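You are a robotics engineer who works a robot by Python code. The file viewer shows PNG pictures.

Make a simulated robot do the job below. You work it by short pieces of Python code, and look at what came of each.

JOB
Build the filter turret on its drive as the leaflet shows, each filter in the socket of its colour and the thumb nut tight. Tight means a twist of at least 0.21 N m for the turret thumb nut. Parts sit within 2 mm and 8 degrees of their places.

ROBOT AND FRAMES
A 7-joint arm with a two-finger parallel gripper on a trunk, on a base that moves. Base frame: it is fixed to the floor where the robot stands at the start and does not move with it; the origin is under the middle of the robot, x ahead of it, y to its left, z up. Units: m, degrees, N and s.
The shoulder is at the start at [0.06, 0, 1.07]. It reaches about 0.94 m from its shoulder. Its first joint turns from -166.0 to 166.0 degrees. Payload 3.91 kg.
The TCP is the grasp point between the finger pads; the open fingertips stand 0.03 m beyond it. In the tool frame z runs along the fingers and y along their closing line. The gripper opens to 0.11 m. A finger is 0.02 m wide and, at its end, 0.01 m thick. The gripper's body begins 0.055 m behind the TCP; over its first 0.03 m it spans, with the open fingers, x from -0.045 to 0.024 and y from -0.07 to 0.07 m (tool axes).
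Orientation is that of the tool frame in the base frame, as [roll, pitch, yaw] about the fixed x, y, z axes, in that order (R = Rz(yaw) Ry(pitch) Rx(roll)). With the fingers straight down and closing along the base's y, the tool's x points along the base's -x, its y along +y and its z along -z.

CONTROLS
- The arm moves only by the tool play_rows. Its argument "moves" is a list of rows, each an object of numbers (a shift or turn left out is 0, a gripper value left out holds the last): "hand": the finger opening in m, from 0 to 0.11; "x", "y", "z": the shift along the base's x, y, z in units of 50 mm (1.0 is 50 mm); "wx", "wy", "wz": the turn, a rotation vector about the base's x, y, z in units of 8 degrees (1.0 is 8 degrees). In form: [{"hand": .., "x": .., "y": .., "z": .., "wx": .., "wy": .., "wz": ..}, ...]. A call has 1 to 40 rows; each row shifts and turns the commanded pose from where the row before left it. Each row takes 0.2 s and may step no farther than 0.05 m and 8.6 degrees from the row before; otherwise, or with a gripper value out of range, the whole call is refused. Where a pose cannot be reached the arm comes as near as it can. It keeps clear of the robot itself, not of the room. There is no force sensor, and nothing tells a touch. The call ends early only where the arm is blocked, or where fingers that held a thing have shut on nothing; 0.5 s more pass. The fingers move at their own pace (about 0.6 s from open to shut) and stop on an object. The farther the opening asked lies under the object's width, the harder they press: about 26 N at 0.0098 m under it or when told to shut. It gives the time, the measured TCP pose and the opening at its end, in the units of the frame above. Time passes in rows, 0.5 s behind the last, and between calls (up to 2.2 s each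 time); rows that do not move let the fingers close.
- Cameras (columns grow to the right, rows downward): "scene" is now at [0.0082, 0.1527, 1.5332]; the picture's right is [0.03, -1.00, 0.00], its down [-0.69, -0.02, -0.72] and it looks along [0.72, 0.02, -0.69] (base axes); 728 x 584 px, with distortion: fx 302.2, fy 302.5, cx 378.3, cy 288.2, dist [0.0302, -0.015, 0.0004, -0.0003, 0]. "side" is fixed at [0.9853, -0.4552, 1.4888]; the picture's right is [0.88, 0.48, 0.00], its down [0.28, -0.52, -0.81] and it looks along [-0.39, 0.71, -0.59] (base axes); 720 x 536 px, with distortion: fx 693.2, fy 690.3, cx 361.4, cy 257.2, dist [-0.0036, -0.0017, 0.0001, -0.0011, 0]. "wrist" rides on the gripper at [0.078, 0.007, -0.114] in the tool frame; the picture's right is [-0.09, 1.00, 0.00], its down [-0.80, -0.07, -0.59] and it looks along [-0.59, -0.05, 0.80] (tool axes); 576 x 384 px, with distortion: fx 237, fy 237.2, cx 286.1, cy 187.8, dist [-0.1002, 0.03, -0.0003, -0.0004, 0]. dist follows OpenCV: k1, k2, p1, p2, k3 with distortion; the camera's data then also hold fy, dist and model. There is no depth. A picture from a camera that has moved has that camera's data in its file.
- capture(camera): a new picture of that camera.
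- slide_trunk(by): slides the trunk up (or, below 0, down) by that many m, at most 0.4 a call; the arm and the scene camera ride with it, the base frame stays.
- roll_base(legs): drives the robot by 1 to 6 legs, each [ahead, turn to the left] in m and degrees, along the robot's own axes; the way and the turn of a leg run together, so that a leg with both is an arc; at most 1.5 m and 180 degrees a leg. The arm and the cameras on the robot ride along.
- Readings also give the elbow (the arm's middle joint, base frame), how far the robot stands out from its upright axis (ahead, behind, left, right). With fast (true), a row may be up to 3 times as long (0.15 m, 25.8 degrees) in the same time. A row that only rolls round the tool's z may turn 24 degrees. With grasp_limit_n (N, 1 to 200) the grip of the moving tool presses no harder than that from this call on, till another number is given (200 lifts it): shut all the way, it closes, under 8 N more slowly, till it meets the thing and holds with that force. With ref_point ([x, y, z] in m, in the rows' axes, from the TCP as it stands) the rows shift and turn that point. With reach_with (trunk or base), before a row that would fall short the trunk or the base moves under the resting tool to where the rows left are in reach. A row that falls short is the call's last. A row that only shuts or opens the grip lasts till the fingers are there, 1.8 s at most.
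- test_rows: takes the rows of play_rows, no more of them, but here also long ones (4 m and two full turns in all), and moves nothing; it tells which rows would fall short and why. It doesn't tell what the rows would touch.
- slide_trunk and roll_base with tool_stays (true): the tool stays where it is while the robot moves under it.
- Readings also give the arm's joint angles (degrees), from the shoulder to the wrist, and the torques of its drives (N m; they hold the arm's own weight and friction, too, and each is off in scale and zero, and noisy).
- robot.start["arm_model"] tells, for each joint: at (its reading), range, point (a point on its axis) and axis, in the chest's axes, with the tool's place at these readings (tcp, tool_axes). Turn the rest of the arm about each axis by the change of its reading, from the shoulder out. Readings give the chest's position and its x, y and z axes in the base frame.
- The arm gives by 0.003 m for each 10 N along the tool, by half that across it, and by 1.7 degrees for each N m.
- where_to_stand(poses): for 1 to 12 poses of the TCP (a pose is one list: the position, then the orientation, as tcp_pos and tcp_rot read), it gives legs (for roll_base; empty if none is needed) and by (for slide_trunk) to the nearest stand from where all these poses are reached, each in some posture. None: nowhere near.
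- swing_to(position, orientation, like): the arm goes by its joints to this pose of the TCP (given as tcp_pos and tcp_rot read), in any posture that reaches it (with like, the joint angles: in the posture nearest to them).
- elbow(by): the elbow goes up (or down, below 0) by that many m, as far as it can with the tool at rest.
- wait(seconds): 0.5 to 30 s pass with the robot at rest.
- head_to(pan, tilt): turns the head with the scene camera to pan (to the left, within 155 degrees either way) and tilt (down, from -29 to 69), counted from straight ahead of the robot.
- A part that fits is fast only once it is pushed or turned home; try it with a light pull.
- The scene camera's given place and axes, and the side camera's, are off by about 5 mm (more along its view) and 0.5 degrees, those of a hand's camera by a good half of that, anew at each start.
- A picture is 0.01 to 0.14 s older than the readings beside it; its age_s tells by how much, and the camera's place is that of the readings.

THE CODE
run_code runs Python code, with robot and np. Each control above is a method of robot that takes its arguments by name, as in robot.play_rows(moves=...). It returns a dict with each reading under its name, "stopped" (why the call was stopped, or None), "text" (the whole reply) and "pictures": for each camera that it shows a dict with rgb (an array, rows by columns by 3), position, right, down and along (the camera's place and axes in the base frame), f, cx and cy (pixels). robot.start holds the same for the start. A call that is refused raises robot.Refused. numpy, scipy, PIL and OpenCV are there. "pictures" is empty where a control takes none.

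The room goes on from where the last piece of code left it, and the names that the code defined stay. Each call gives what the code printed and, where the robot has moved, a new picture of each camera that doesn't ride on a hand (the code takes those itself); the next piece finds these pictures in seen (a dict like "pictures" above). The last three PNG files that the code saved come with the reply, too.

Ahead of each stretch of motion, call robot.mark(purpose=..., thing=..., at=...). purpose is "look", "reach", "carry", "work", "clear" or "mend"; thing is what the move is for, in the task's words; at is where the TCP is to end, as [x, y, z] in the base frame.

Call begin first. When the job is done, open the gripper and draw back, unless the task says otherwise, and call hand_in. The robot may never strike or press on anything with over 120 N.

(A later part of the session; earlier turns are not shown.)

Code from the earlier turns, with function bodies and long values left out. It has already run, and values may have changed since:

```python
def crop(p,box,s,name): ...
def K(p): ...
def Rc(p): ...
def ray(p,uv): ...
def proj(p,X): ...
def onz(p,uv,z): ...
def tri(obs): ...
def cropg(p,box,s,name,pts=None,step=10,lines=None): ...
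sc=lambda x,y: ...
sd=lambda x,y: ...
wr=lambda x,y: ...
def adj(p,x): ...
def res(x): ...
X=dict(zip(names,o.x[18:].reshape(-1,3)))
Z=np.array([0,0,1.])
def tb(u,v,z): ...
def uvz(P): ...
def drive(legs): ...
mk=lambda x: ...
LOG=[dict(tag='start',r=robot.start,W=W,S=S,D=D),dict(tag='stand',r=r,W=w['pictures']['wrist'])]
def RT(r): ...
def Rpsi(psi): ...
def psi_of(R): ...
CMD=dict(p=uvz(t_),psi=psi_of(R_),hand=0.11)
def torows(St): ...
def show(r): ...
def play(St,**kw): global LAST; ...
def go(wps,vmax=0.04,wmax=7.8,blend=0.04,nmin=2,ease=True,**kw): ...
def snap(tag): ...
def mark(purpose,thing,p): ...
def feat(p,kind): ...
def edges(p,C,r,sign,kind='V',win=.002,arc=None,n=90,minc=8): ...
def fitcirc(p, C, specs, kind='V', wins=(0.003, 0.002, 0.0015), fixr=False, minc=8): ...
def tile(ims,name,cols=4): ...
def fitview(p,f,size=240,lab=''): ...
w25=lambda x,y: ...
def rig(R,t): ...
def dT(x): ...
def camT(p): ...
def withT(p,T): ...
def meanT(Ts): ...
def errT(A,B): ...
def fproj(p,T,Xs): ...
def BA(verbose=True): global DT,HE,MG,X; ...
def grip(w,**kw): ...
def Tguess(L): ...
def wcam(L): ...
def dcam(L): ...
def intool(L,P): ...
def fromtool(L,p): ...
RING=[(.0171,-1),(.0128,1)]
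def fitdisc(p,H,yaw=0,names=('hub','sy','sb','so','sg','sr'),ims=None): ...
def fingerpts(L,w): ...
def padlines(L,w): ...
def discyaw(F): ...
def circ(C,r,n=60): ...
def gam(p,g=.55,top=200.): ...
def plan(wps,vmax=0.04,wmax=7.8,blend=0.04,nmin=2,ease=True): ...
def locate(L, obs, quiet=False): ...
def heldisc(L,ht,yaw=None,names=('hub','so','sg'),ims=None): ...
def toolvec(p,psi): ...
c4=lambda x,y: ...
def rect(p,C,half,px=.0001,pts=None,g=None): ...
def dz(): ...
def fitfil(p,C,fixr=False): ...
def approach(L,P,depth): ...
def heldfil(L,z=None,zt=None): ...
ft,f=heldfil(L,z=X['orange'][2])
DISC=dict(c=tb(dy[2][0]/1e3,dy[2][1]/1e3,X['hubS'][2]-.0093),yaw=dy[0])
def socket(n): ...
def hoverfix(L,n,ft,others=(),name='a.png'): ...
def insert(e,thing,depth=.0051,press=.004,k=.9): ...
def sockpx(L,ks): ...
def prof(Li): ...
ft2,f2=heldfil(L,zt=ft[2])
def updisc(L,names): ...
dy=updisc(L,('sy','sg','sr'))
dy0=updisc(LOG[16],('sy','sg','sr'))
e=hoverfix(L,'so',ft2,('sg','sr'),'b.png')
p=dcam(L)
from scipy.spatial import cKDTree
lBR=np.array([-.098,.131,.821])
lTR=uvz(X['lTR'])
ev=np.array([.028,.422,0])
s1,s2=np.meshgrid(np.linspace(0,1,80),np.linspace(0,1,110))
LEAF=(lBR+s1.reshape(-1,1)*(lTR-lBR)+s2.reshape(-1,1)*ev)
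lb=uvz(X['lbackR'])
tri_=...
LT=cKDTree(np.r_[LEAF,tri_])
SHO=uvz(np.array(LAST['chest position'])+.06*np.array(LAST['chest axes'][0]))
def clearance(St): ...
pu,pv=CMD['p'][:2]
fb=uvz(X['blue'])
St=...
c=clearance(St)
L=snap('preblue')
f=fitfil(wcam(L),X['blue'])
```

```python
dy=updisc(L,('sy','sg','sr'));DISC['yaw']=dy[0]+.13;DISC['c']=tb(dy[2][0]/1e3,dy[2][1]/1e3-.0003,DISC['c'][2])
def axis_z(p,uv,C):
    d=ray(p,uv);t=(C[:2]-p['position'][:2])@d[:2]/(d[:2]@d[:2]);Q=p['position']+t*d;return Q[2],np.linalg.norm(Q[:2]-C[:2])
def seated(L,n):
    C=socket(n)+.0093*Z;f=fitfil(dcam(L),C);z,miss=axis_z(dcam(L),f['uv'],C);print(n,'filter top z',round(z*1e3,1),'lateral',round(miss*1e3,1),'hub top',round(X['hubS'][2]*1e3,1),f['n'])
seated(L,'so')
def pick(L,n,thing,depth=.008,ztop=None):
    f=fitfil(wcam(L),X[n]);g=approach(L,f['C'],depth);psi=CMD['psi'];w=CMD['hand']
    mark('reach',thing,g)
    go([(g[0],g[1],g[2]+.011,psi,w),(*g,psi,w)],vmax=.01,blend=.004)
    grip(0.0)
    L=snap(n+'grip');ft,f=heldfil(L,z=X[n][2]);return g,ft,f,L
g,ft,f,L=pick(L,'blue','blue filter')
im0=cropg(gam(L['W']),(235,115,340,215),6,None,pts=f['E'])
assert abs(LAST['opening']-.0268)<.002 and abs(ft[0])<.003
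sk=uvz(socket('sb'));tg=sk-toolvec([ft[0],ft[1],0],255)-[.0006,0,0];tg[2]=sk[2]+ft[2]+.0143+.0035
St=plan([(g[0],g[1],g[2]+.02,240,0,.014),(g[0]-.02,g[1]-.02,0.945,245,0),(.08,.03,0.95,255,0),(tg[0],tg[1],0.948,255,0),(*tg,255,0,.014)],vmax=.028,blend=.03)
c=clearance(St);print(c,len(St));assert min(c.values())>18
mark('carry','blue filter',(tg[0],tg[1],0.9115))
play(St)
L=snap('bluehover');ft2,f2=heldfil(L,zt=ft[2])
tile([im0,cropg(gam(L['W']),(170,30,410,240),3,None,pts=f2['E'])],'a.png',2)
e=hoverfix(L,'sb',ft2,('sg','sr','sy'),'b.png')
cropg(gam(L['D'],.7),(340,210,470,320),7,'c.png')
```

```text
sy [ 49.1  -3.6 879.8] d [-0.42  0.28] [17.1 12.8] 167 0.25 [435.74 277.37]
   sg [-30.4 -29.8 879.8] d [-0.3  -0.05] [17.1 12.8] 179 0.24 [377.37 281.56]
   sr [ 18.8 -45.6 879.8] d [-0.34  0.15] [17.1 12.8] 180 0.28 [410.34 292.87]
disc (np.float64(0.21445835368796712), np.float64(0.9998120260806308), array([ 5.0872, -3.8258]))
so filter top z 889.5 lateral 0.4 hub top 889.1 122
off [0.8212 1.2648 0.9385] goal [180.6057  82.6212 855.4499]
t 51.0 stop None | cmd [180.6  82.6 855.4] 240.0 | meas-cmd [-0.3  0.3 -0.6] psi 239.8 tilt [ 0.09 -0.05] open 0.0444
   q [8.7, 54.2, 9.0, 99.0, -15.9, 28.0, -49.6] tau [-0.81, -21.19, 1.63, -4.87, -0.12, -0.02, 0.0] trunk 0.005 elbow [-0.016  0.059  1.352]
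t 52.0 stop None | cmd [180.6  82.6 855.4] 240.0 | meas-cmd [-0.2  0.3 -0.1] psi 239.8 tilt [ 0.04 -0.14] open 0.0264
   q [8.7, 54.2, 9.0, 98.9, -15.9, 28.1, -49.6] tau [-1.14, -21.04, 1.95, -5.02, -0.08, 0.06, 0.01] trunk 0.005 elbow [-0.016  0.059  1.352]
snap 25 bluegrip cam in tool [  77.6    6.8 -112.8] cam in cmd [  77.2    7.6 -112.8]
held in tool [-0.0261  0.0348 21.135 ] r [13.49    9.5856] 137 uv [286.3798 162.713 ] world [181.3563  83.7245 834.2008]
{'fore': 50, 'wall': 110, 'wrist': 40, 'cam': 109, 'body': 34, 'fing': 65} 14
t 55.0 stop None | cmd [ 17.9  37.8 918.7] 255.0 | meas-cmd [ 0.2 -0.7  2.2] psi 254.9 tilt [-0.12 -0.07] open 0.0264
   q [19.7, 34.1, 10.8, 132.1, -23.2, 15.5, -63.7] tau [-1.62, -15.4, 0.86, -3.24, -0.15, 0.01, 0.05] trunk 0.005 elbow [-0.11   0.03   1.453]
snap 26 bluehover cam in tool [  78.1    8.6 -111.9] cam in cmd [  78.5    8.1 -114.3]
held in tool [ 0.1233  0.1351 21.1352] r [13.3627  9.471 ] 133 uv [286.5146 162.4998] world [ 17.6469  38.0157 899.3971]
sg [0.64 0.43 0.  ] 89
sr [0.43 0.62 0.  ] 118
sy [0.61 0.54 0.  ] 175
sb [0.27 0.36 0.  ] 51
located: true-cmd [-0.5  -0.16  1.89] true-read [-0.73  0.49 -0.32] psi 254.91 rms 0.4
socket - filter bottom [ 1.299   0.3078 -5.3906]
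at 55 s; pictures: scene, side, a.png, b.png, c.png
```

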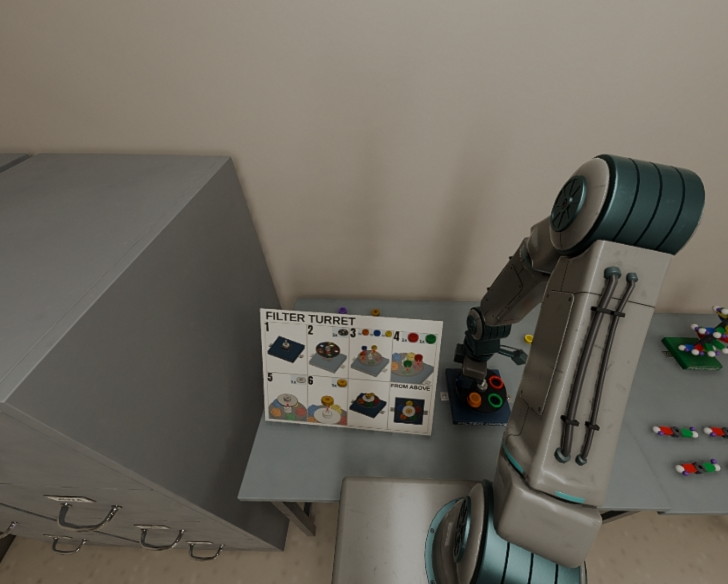

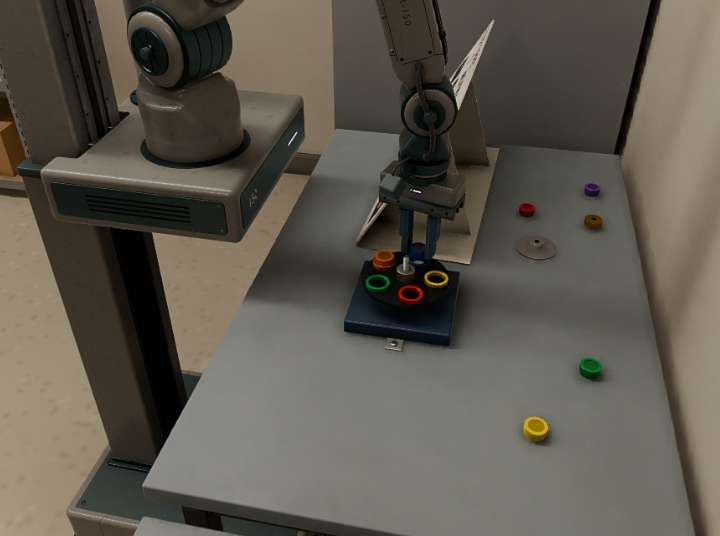

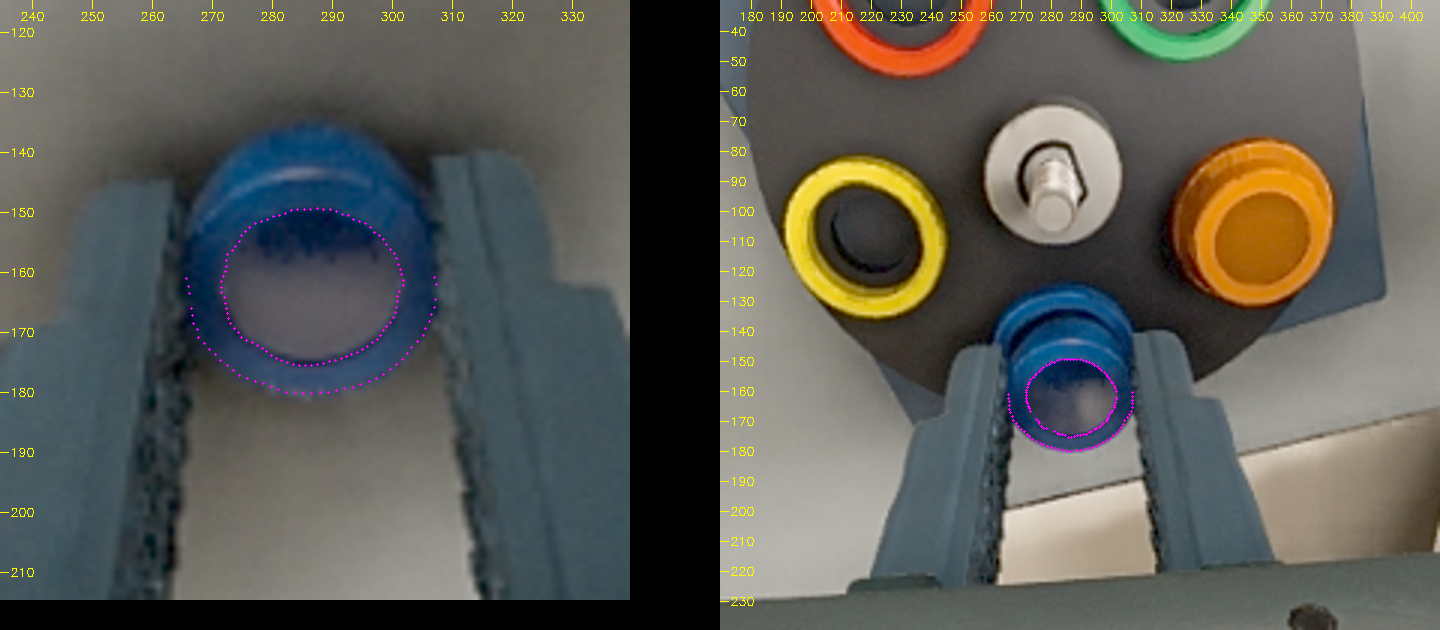

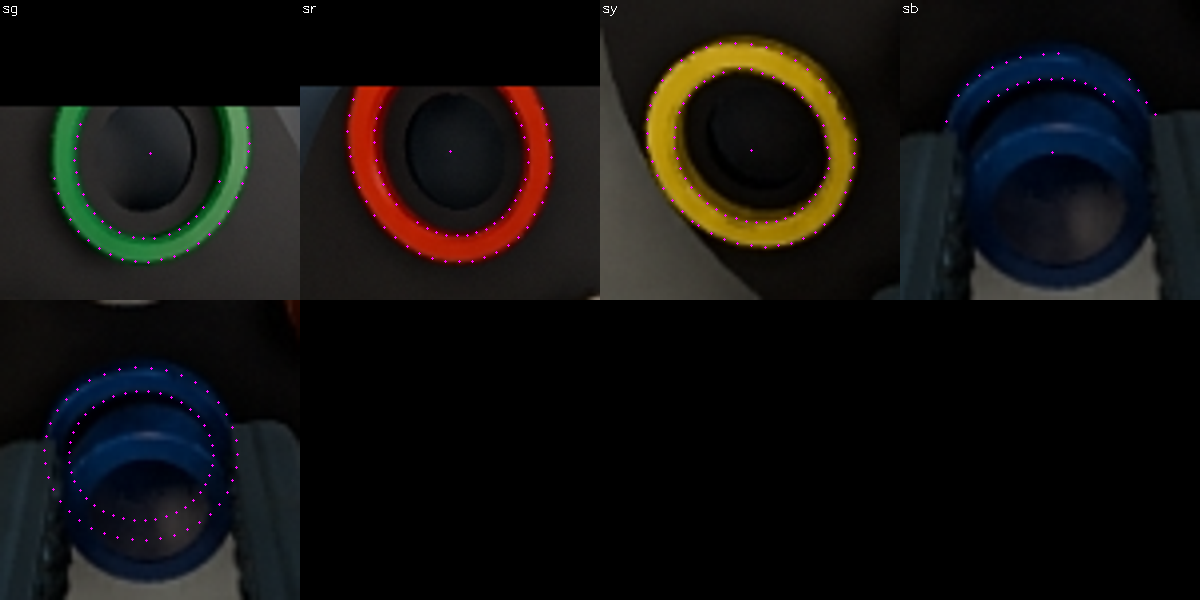

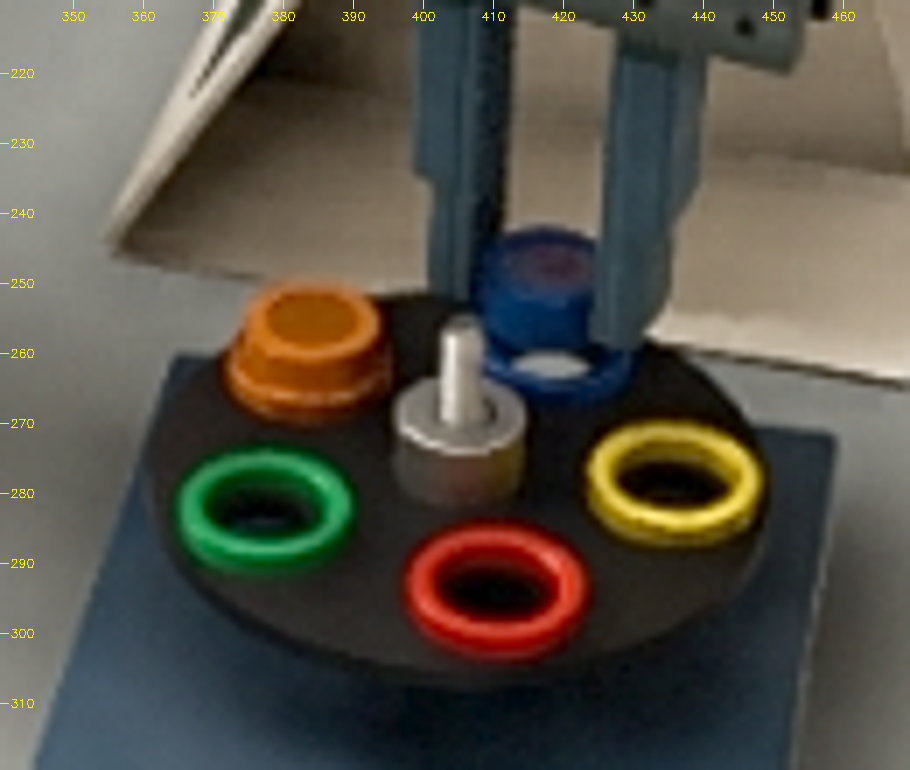

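```python
def check_seat(tag,ft,others):
    L=snap(tag);p=wcam(L);obs=[]
    for k in others:
        f=fitcirc(p,socket(k),RING,fixr=True);obs.append((socket(k),f['uv'],.4))
    if obs: locate(L,obs)
    top=uvz(fromtool(L,ft));print('top',top*1e3);heldfil(L,zt=ft[2])
    cropg(gam(L['W']),(170,30,410,240),3.5,'b.png');return top[2]
zs=insert(e,'blue filter',press=.002)
zt=check_seat('bluepress',ft2,('sy','sr'))
assert zs and zt<.8902
pu,pv=CMD['p'][:2]
mark('clear','blue filter',(pu,pv,0.95))
s=list(CMD['p'])+[CMD['psi']];play(np.array([s+[0],[pu,pv,zs+.0005,s[3],0],[pu,pv,zs+.0005,s[3],.035]]))
fy=uvz(X['yellow'])
St=plan([(pu,pv,0.925,255,0.035,.02),(pu+.006,pv,0.968,252,0.044),(fy[0]-.02,fy[1]+.03,0.945,218,0.044),(fy[0],fy[1],0.905,215,0.044),(fy[0],fy[1],0.876,215,0.044)],vmax=.038,blend=.03)
c=clearance(St);print(c,len(St));assert min(c.values())>18
mark('reach','yellow filter',(fy[0],fy[1],0.8563))
play(St)
L=snap('preyellow')
f=fitfil(wcam(L),X['yellow']);print(uvz(f['C'])*1e3,fy*1e3,f['r'],f['n'])
cropg(L['W'],(100,0,476,240),2.5,'a.png',step=20,pts=f['E'])
cropg(gam(L['D'],.7),(340,210,470,320),7,'c.png')
dy=updisc(L,('sy','sg','sr'));seated(L,'so');seated(L,'sb')
```

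```text
t 56.2 stop None | cmd [ 19.   38.  908.2] 255.0 | meas-cmd [0.1 0.  2.3] psi 254.8 tilt [-0.03 -0.1 ] open 0.0264
   q [18.4, 35.8, 9.6, 131.7, -23.7, 14.1, -62.9] tau [-1.15, -12.88, 0.44, -3.03, -0.23, 0.0, 0.03] trunk 0.005 elbow [-0.098  0.026  1.445]
t 56.8 stop None | cmd [ 19.   38.  906.2] 255.0 | meas-cmd [ 0.  -0.1  3.9] psi 254.8 tilt [-0.05 -0.19] open 0.0264
   q [18.2, 35.9, 9.4, 131.6, -23.7, 14.0, -62.8] tau [-1.28, -12.46, 0.43, -2.84, -0.15, -0.02, 0.04] trunk 0.005 elbow [-0.099  0.032  1.447]
snap 27 bluepress cam in tool [  78.5    9.  -112.5] cam in cmd [  78.2    9.2 -116.7]
located: true-cmd [-0.83 -0.2   3.85] true-read [-0.88 -0.11 -0.05] psi 254.79 rms 0.72
top [ 18.0285  37.6852 888.9171]
held in tool [ 0.1398  0.1401 21.1356] r [13.4184  9.4797] 137 uv [286.52   162.4768] world [ 18.0193  37.6706 888.9168]
t 57.4 stop None | cmd [ 19.   38.  908.7] 255.0 | meas-cmd [-0.4  0.5  0.1] psi 254.6 tilt [ 0.07 -0.12] open 0.0354
   q [18.1, 36.0, 9.2, 131.7, -23.8, 13.9, -62.7] tau [-0.46, -15.56, 1.44, -3.02, -0.12, 0.03, -0.01] trunk 0.005 elbow [-0.097  0.031  1.446]
{'fore': 46, 'wall': 108, 'wrist': 39, 'cam': 120, 'body': 33, 'fing': 64} 14
t 60.4 stop None | cmd [ 195.3 -208.4  876. ] 215.0 | meas-cmd [ 0.4 -0.2  0.2] psi 214.9 tilt [ 0.2  -0.11] open 0.0446
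   q [34.2, 61.5, 7.6, 75.2, -9.6, 43.6, -59.1] tau [-1.66, -23.91, 1.39, -6.35, -0.16, 0.04, 0.06] trunk 0.005 elbow [-0.05  -0.091  1.306]
snap 28 preyellow cam in tool [  78.9    8.9 -112.8] cam in cmd [  78.9    9.  -112.8]
[ 196.3122 -208.0893  834.2057] [ 195.2673 -208.368   834.2057] [0.0137 0.0097] 139
   sy [ 48.9  -3.5 879.8] d [-0.58  0.46] [17.1 12.8] 173 0.27 [435.65 277.28]
   sg [-30.3 -30.2 879.8] d [-0.23 -0.46] [17.1 12.8] 180 0.24 [377.37 281.74]
   sr [ 18.9 -45.6 879.8] d [-0.23  0.13] [17.1 12.8] 179 0.28 [410.41 292.89]
disc (np.float64(0.630563755286722), np.float64(0.9992102048036484), array([ 4.9389, -3.9811]))
so filter top z 889.5 lateral 0.3 hub top 889.1 120
sb filter top z 888.9 lateral 0.4 hub top 889.1 133
at 60 s; pictures: scene, side, b.png, a.png, c.png
```

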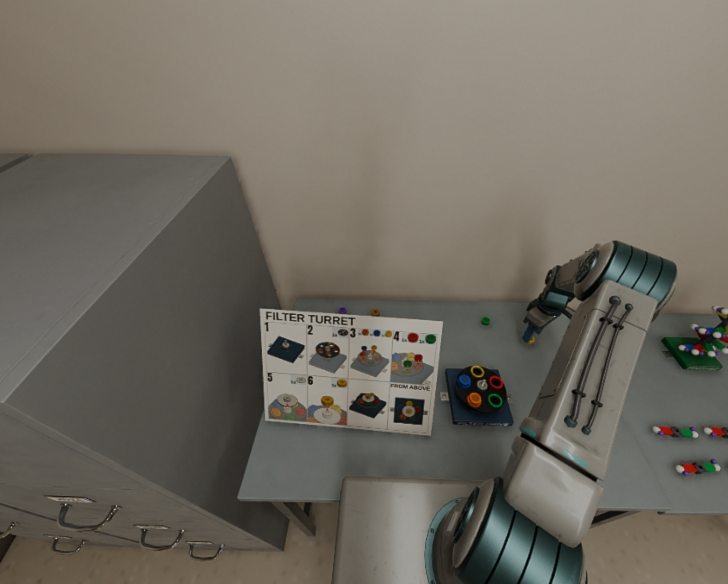

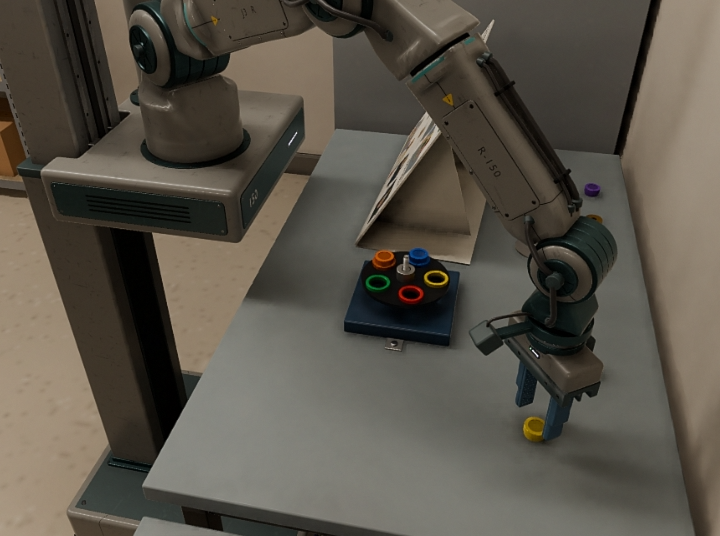

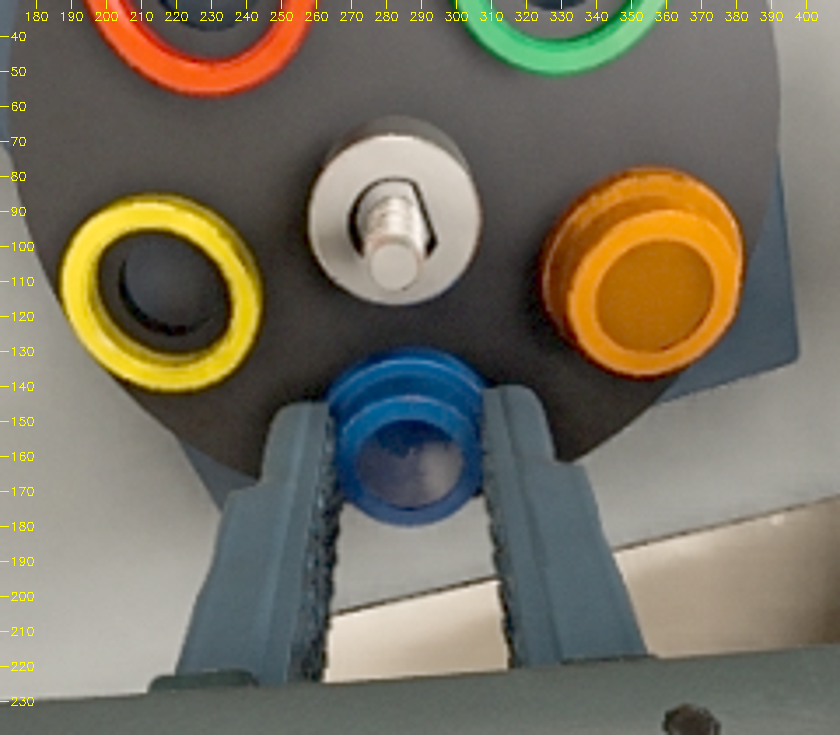

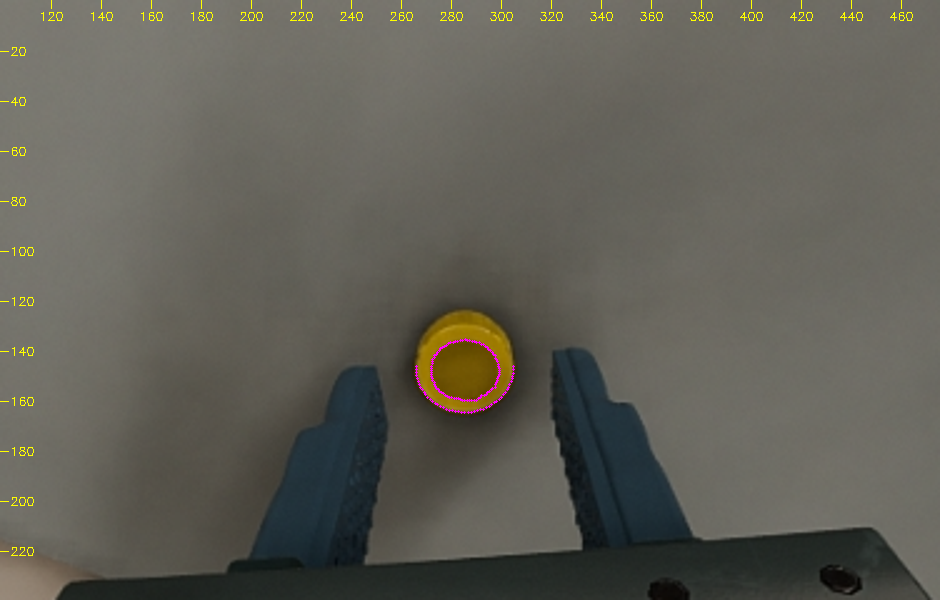

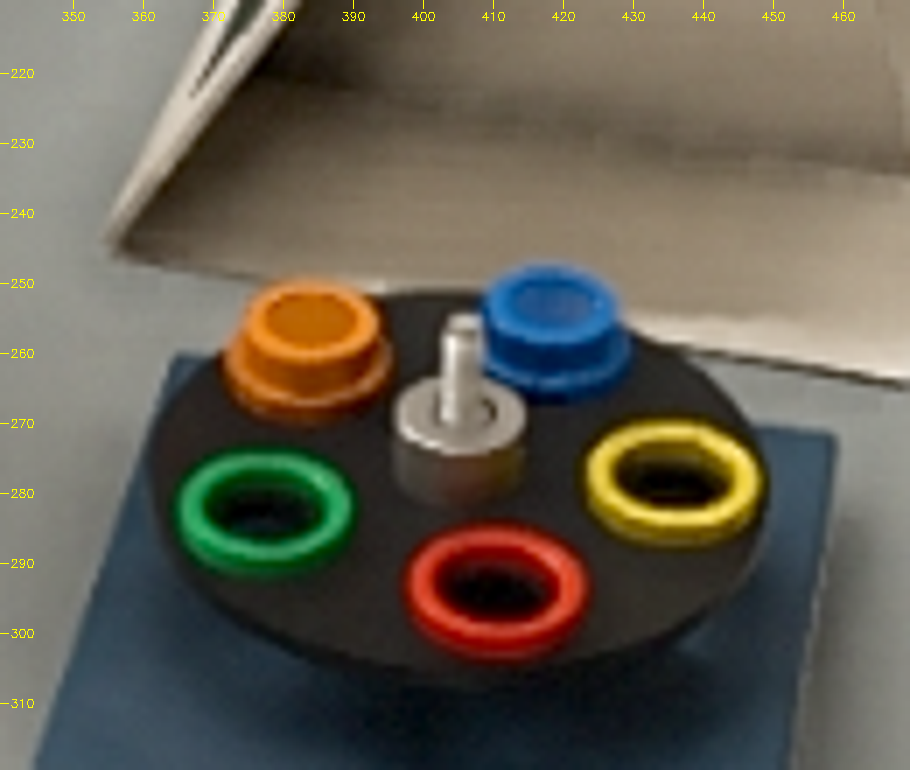

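```python
DISC['yaw']=dy[0]+.13;DISC['c']=tb(dy[2][0]/1e3,dy[2][1]/1e3-.0003,DISC['c'][2])
g,ft,f,L=pick(L,'yellow','yellow filter')
im0=cropg(gam(L['W']),(235,115,340,215),6,None,pts=f['E'])
assert abs(LAST['opening']-.0268)<.002 and abs(ft[0])<.003
sk=uvz(socket('sy'));tg=sk-toolvec([ft[0],ft[1],0],215);tg[2]=sk[2]+ft[2]+.0143+.003
St=plan([(g[0],g[1],g[2]+.02,215,0,.014),(g[0]-.03,g[1]+.04,0.935,215,0),(tg[0],tg[1],0.955,215,0),(*tg,215,0,.014)],vmax=.028,blend=.035)
c=clearance(St);print(c,len(St));assert min(c.values())>18
mark('carry','yellow filter',(tg[0],tg[1],0.9115))
play(St)
L=snap('yellowhover');ft2,f2=heldfil(L,zt=ft[2])
tile([im0,cropg(gam(L['W']),(170,30,410,240),3,None,pts=f2['E'])],'a.png',2)
e=hoverfix(L,'sy',ft2,('sg','sr'),'b.png')
```

```text
off [0.3838 0.6464 0.202 ] goal [ 196.0436 -208.5418  856.044 ]
t 61.5 stop None | cmd [ 196.  -208.5  856. ] 215.0 | meas-cmd [-0.3  0.6  2.4] psi 214.9 tilt [ 0.34 -0.13] open 0.0446
   q [34.1, 63.6, 7.4, 74.5, -9.8, 42.2, -59.0] tau [-0.97, -23.95, 1.31, -6.18, -0.11, 0.0, 0.02] trunk 0.005 elbow [-0.046 -0.09   1.293]
t 62.1 stop None | cmd [ 196.  -208.5  856. ] 215.0 | meas-cmd [-0.4  0.4  2.2] psi 214.9 tilt [ 0.34 -0.13] open 0.0264
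   q [34.1, 63.6, 7.4, 74.4, -9.8, 42.2, -59.0] tau [-1.3, -23.58, 1.4, -6.62, -0.04, 0.11, -0.02] trunk 0.005 elbow [-0.046 -0.09   1.293]
snap 29 yellowgrip cam in tool [  79.     8.1 -112.5] cam in cmd [  79.4    9.3 -114.4]
held in tool [-1.0912  0.0879 23.8051] r [13.6325  9.6939] 136 uv [286.5839 162.0077] world [ 196.7188 -207.0199  834.2057]
{'fore': 84, 'wall': 107, 'wrist': 80, 'cam': 136, 'body': 54, 'fing': 98} 17
t 65.6 stop None | cmd [ 48.1  -4.4 920.9] 215.0 | meas-cmd [-0.8 -0.8 -0.1] psi 214.9 tilt [ 0.34 -0.13] open 0.0264
   q [19.7, 36.1, 5.2, 125.3, -9.9, 18.8, -41.6] tau [-1.17, -16.85, 0.71, -3.62, -0.14, 0.03, -0.01] trunk 0.005 elbow [-0.103  0.022  1.446]
snap 30 yellowhover cam in tool [  78.5    8.7 -114.8] cam in cmd [  80.1    9.2 -114.4]
held in tool [-1.0277  0.1111 23.8071] r [13.6458  9.6981] 137 uv [286.6105 161.9196] world [ 48.28    -3.8548 897.93  ]
sg [0.79 0.71 0.  ] 108
sr [0.8  0.53 0.  ] 179
sy [ 0.12 -0.04  0.  ] 45
located: true-cmd [-1.44 -0.59  0.89] true-read [-0.62  0.23  0.95] psi 214.95 rms 0.93
socket - filter bottom [ 1.2932  0.7252 -3.8871]
at 66 s; pictures: scene, side, a.png, b.png
```

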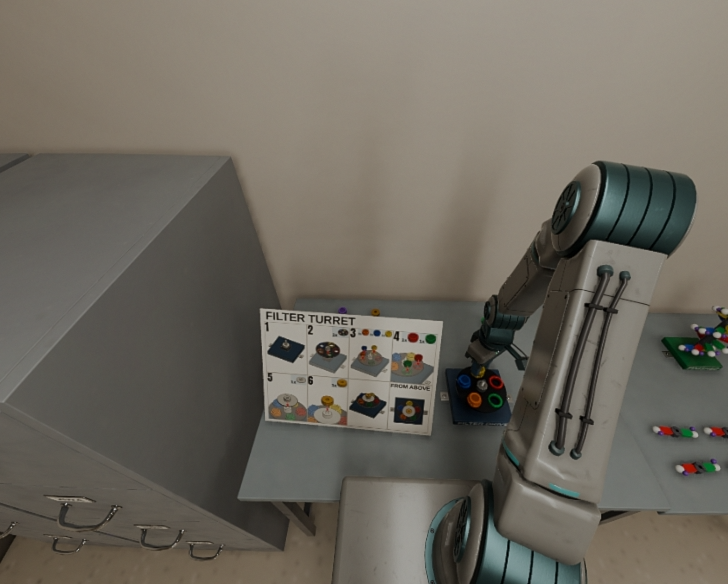

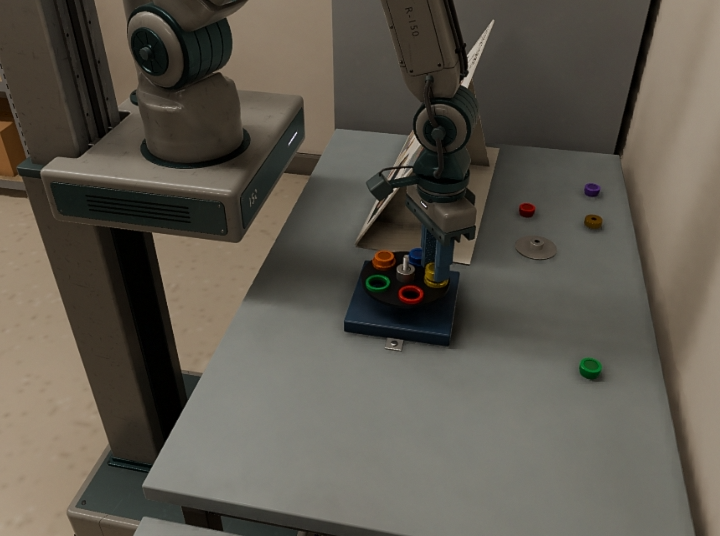

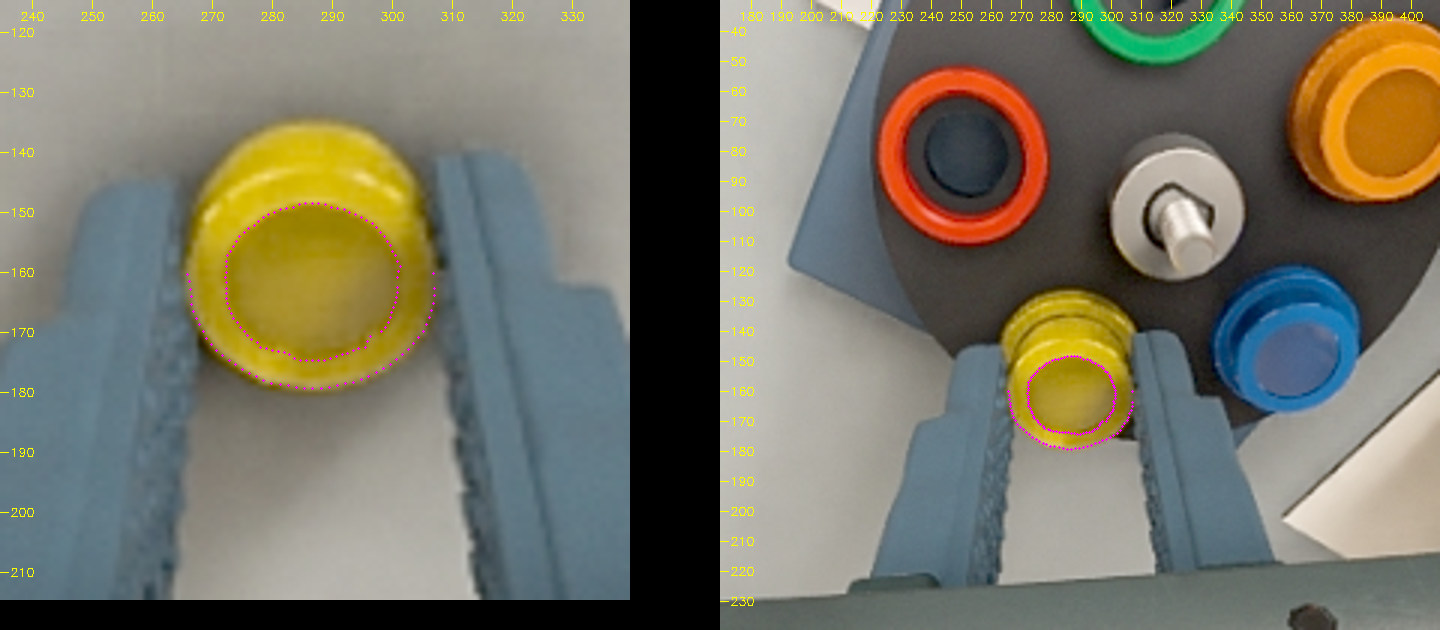

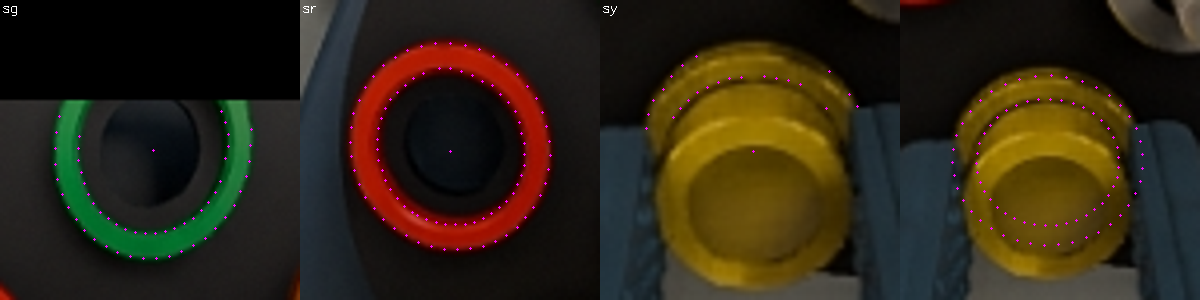

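```python
zs=insert(e,'yellow filter',press=.002)
zt=check_seat('yellowpress',ft2,('sg','sr'))
assert zs and zt<.8902
def release(thing,zs,w=.035):
    pu,pv=CMD['p'][:2];mark('clear',thing,(pu,pv,0.95))
    s=list(CMD['p'])+[CMD['psi']];play(np.array([s+[0],[pu,pv,zs+.0005,s[3],0],[pu,pv,zs+.0005,s[3],w]]));return pu,pv
pu,pv=release('yellow filter',zs)
fr=uvz(X['red'])
St=plan([(pu,pv,0.925,215,0.035,.02),(pu+.01,pv,0.955,220,0.044),(.205,.06,0.95,255,0.044),(.205,fr[1]-.03,0.935,265,0.044),(fr[0],fr[1],0.90,265,0.044),(fr[0],fr[1],0.876,265,0.044)],vmax=.036,blend=.05)
c=clearance(St);print(c,len(St),clearance(np.array([St[-1],St[-1]-[0,0,.02,0,0]])));assert min(c.values())>18
t=robot.test_rows(moves=torows(St))['text'];print(t);assert 'every row' in t
mark('reach','red filter',(fr[0],fr[1],0.8563))
play(St)
L=snap('prered')
f=fitfil(wcam(L),X['red']);print(uvz(f['C'])*1e3,fr*1e3,f['r'],f['n'])
cropg(gam(L['W']),(0,0,576,240),2.5,'a.png',step=20,pts=f['E'])
cropg(gam(L['D'],.7),(340,210,470,320),7,'c.png')
dy=updisc(L,('sg','sr'));seated(L,'so');seated(L,'sb');seated(L,'sy')
```

```text
t 66.8 stop None | cmd [ 49.3  -3.7 911.9] 215.0 | meas-cmd [-0.7  0.2  0.7] psi 214.9 tilt [ 0.34 -0.13] open 0.0264
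   q [19.1, 37.4, 4.9, 124.8, -10.0, 17.9, -41.2] tau [-1.07, -16.78, 0.93, -4.15, -0.14, 0.05, 0.05] trunk 0.005 elbow [-0.094  0.018  1.441]
t 67.3 stop None | cmd [ 49.3  -3.7 909.9] 215.0 | meas-cmd [ 0.2 -0.4  2.8] psi 214.9 tilt [ 0.34 -0.13] open 0.0264
   q [19.2, 37.6, 4.9, 124.7, -10.0, 17.8, -41.2] tau [-0.31, -13.82, 0.44, -3.41, -0.12, 0.02, -0.01] trunk 0.005 elbow [-0.092  0.019  1.438]
snap 31 yellowpress cam in tool [  78.6    9.2 -112.3] cam in cmd [  79.     9.5 -114.8]
located: true-cmd [-0.42 -0.08  2.45] true-read [-0.66  0.29 -0.38] psi 214.93 rms 0.28
top [ 49.746   -3.2074 888.5203]
held in tool [-1.2104  0.1312 23.81  ] r [13.522   9.7173] 136 uv [286.6663 162.1556] world [ 49.8843  -3.0863 888.5178]
t 68.2 stop None | cmd [ 49.3  -3.7 912.4] 215.0 | meas-cmd [0.3 0.2 1.4] psi 214.9 tilt [ 0.34 -0.13] open 0.0354
   q [19.2, 37.3, 4.9, 124.7, -10.0, 18.0, -41.2] tau [-1.18, -16.61, 1.01, -3.31, -0.13, 0.02, 0.0] trunk 0.005 elbow [-0.093  0.018  1.441]
{'fore': 48, 'wall': 85, 'wrist': 70, 'cam': 100, 'body': 47, 'fing': 93} 17 {'fore': 39, 'wall': 112, 'wrist': 70, 'cam': 98, 'body': 80, 'fing': 92}
every row is in reach
t 71.8 stop None | cmd [179.7 293.2 876. ] 265.0 | meas-cmd [-0.2  1.   0.7] psi 265.0 tilt [ 0.1  -0.01] open 0.0443
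   q [-9.3, 55.0, 16.0, 92.8, -23.1, 35.3, -47.6] tau [-0.48, -21.73, 2.67, -5.34, -0.06, 0.06, -0.05] trunk 0.005 elbow [-0.012  0.165  1.347]
snap 32 prered cam in tool [  78.1    9.  -113.9] cam in cmd [  77.2    9.5 -114.6]
[179.9066 294.1828 834.1997] [179.6631 293.2292 834.1997] [0.0137 0.0097] 139
   sg [-30.2 -30.3 879.8] d [-0.11 -0.55] [17.1 12.8] 180 0.23 [377.44 281.79]
   sr [ 19.1 -45.6 879.8] d [-0.04  0.17] [17.1 12.8] 180 0.28 [410.55 292.89]
disc (np.float64(0.7877006756518009), np.float64(0.9970219279643583), array([ 4.9505, -4.0651]))
so filter top z 889.5 lateral 0.4 hub top 889.1 123
sb filter top z 889.1 lateral 0.2 hub top 889.1 131
sy filter top z 889.9 lateral 0.2 hub top 889.1 67
at 72 s; pictures: scene, side, b.png, a.png, c.png
```

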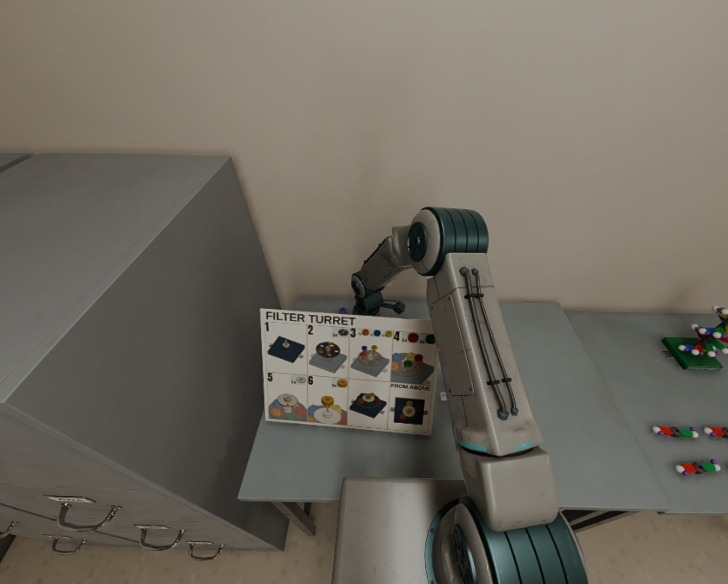

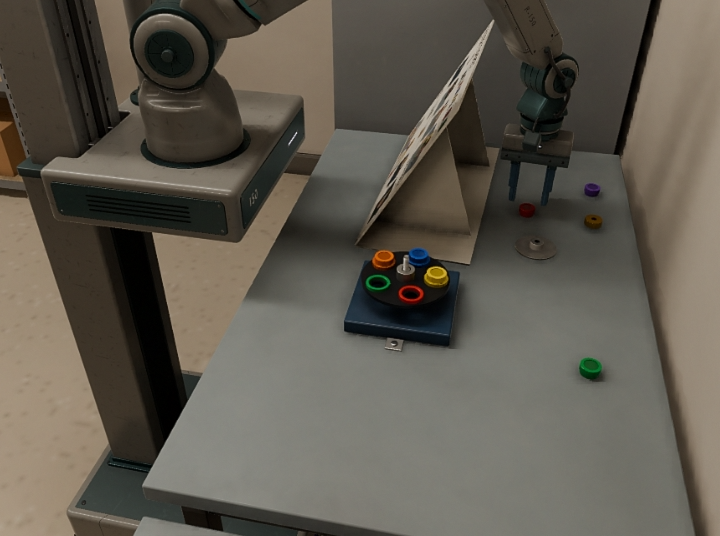

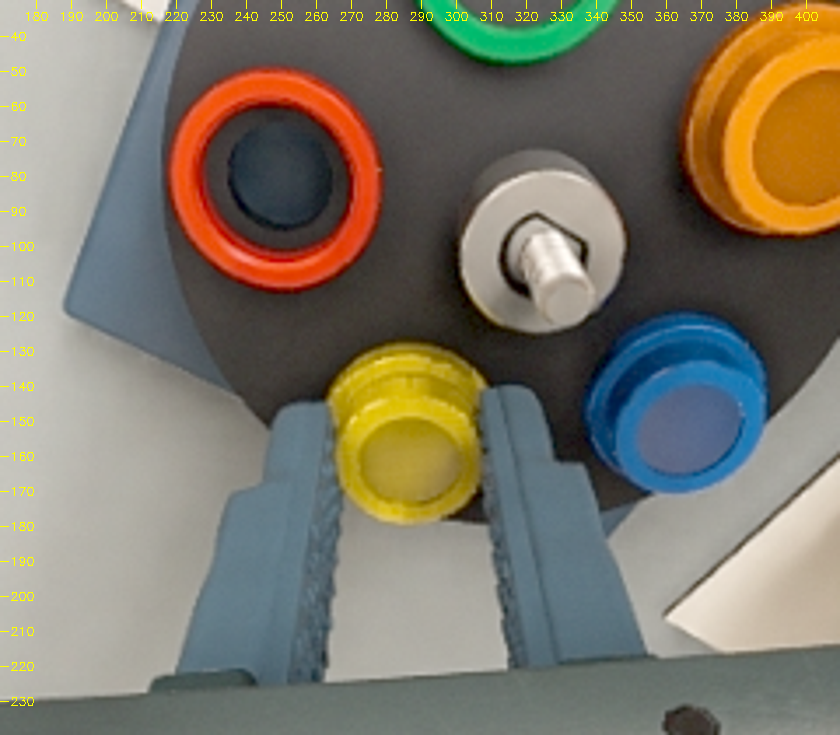

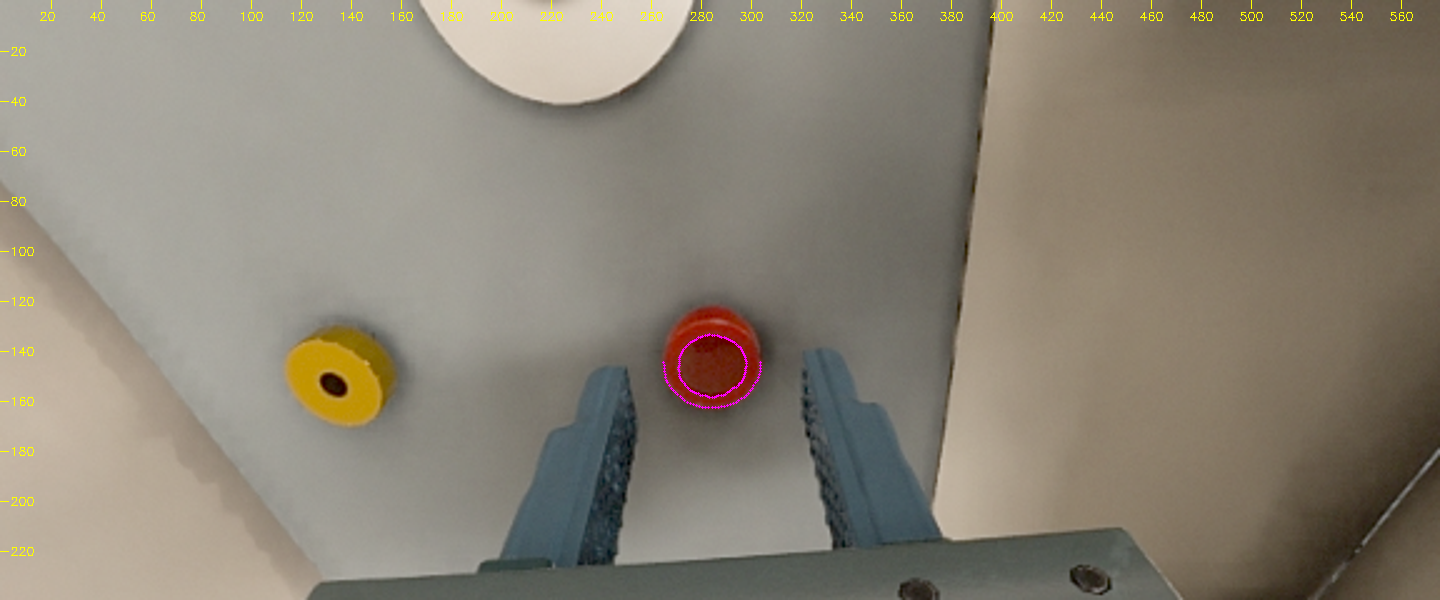

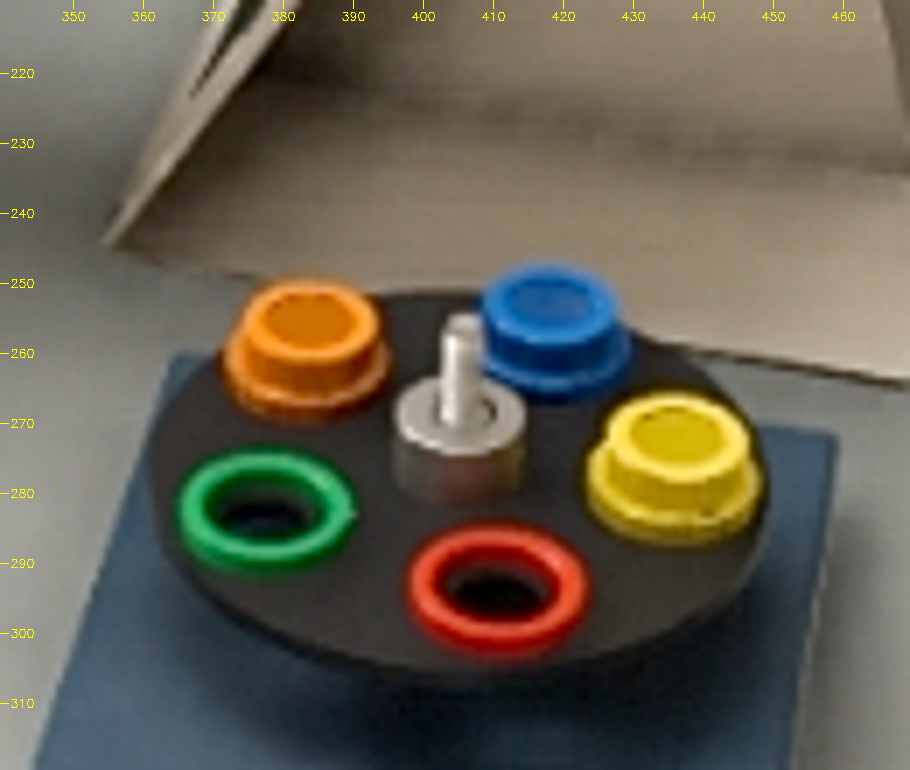

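```python
DISC['yaw']=dy[0]+.13;DISC['c']=tb(dy[2][0]/1e3,dy[2][1]/1e3-.0002,DISC['c'][2])
g,ft,f,L=pick(L,'red','red filter')
im0=cropg(gam(L['W']),(235,115,340,215),6,None,pts=f['E'])
assert abs(LAST['opening']-.0268)<.002 and abs(ft[0])<.003
sk=uvz(socket('sr'));tg=sk-toolvec([ft[0],ft[1],0],255);tg[2]=sk[2]+ft[2]+.0143+.003
St=plan([(g[0],g[1],g[2]+.02,265,0,.014),(.19,g[1]-.03,0.92,265,0),(.175,.06,0.95,260,0),(tg[0],tg[1],0.955,255,0),(*tg,255,0,.014)],vmax=.03,blend=.06)
c=clearance(St);print(c,len(St));assert min(c.values())>18
print(np.round(St[-8:,:3]*1e3))
mark('carry','red filter',(tg[0],tg[1],0.9115))
play(St)
L=snap('redhover');ft2,f2=heldfil(L,zt=ft[2])
tile([im0,cropg(gam(L['W']),(170,30,410,240),3,None,pts=f2['E'])],'a.png',2)
e=hoverfix(L,'sr',ft2,('sg',),'b.png')
fd=fitfil(dcam(L),fromtool(L,ft2));print('side says',(uvz(fd['C'])-uvz(fromtool(L,ft2)))*1e3,fd['n'])
cropg(gam(L['D'],.7),(340,210,470,320),7,'c.png',pts=fd['E'])
```

```text
off [-0.9253  1.7999  1.2077] goal [180.5543 292.9229 855.2335]
t 72.9 stop None | cmd [180.6 292.9 855.2] 265.0 | meas-cmd [ 0.1 -1.1  0.4] psi 265.0 tilt [ 0.1  -0.01] open 0.0443
   q [-9.7, 57.7, 15.3, 91.6, -23.6, 33.8, -47.5] tau [-1.34, -22.38, 2.74, -5.31, -0.12, 0.0, 0.06] trunk 0.005 elbow [-0.006  0.168  1.33 ]
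t 73.5 stop None | cmd [180.6 292.9 855.2] 265.0 | meas-cmd [-0.2 -0.9  0.4] psi 265.0 tilt [ 0.1  -0.01] open 0.0267
   q [-9.7, 57.7, 15.3, 91.7, -23.6, 33.7, -47.4] tau [-1.18, -21.48, 2.45, -5.13, -0.09, -0.01, 0.08] trunk 0.005 elbow [-0.006  0.168  1.33 ]
snap 33 redgrip cam in tool [  77.2    7.6 -112.7] cam in cmd [  78.1    7.9 -113.1]
held in tool [-1.0461  0.0842 21.3334] r [13.514   9.7476] 111 uv [286.5975 163.9082] world [180.4988 294.3293 834.1997]
{'fore': 39, 'wall': 103, 'wrist': 72, 'cam': 95, 'body': 56, 'fing': 71} 22
[[100.   9. 952.]
 [ 76.  -8. 953.]
 [ 52. -24. 953.]
 [ 32. -38. 950.]
 [ 22. -45. 944.]
 [ 19. -47. 932.]
 [ 19. -47. 923.]
 [ 19. -47. 918.]]
t 78.0 stop None | cmd [ 19.  -46.9 918.4] 255.0 | meas-cmd [-0.8 -0.2 -0.5] psi 255.4 tilt [0.24 0.14] open 0.0267
   q [34.2, 36.4, 13.5, 127.4, -25.2, 18.4, -75.0] tau [-1.08, -16.41, 1.41, -3.21, -0.17, 0.0, 0.06] trunk 0.005 elbow [-0.124 -0.033  1.442]
snap 34 redhover cam in tool [  77.6    7.9 -113.4] cam in cmd [  78.4    8.5 -112.6]
held in tool [-1.0667  0.0354 21.3368] r [13.5382  9.7834] 125 uv [286.525 163.939] world [ 18.6977 -44.9589 896.8478]
sg [-0.24  1.29  0.  ] 178
sr [-0.53  0.51  0.  ] 45
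located: true-cmd [-0.45 -0.02 -0.47] true-read [0.39 0.14 0.02] psi 255.42 rms 0.94
socket - filter bottom [ 0.2266 -0.0578 -2.5259]
side says [-0.7829  0.8253  0.    ] 71
at 78 s; pictures: scene, side, a.png, b.png, c.png
```

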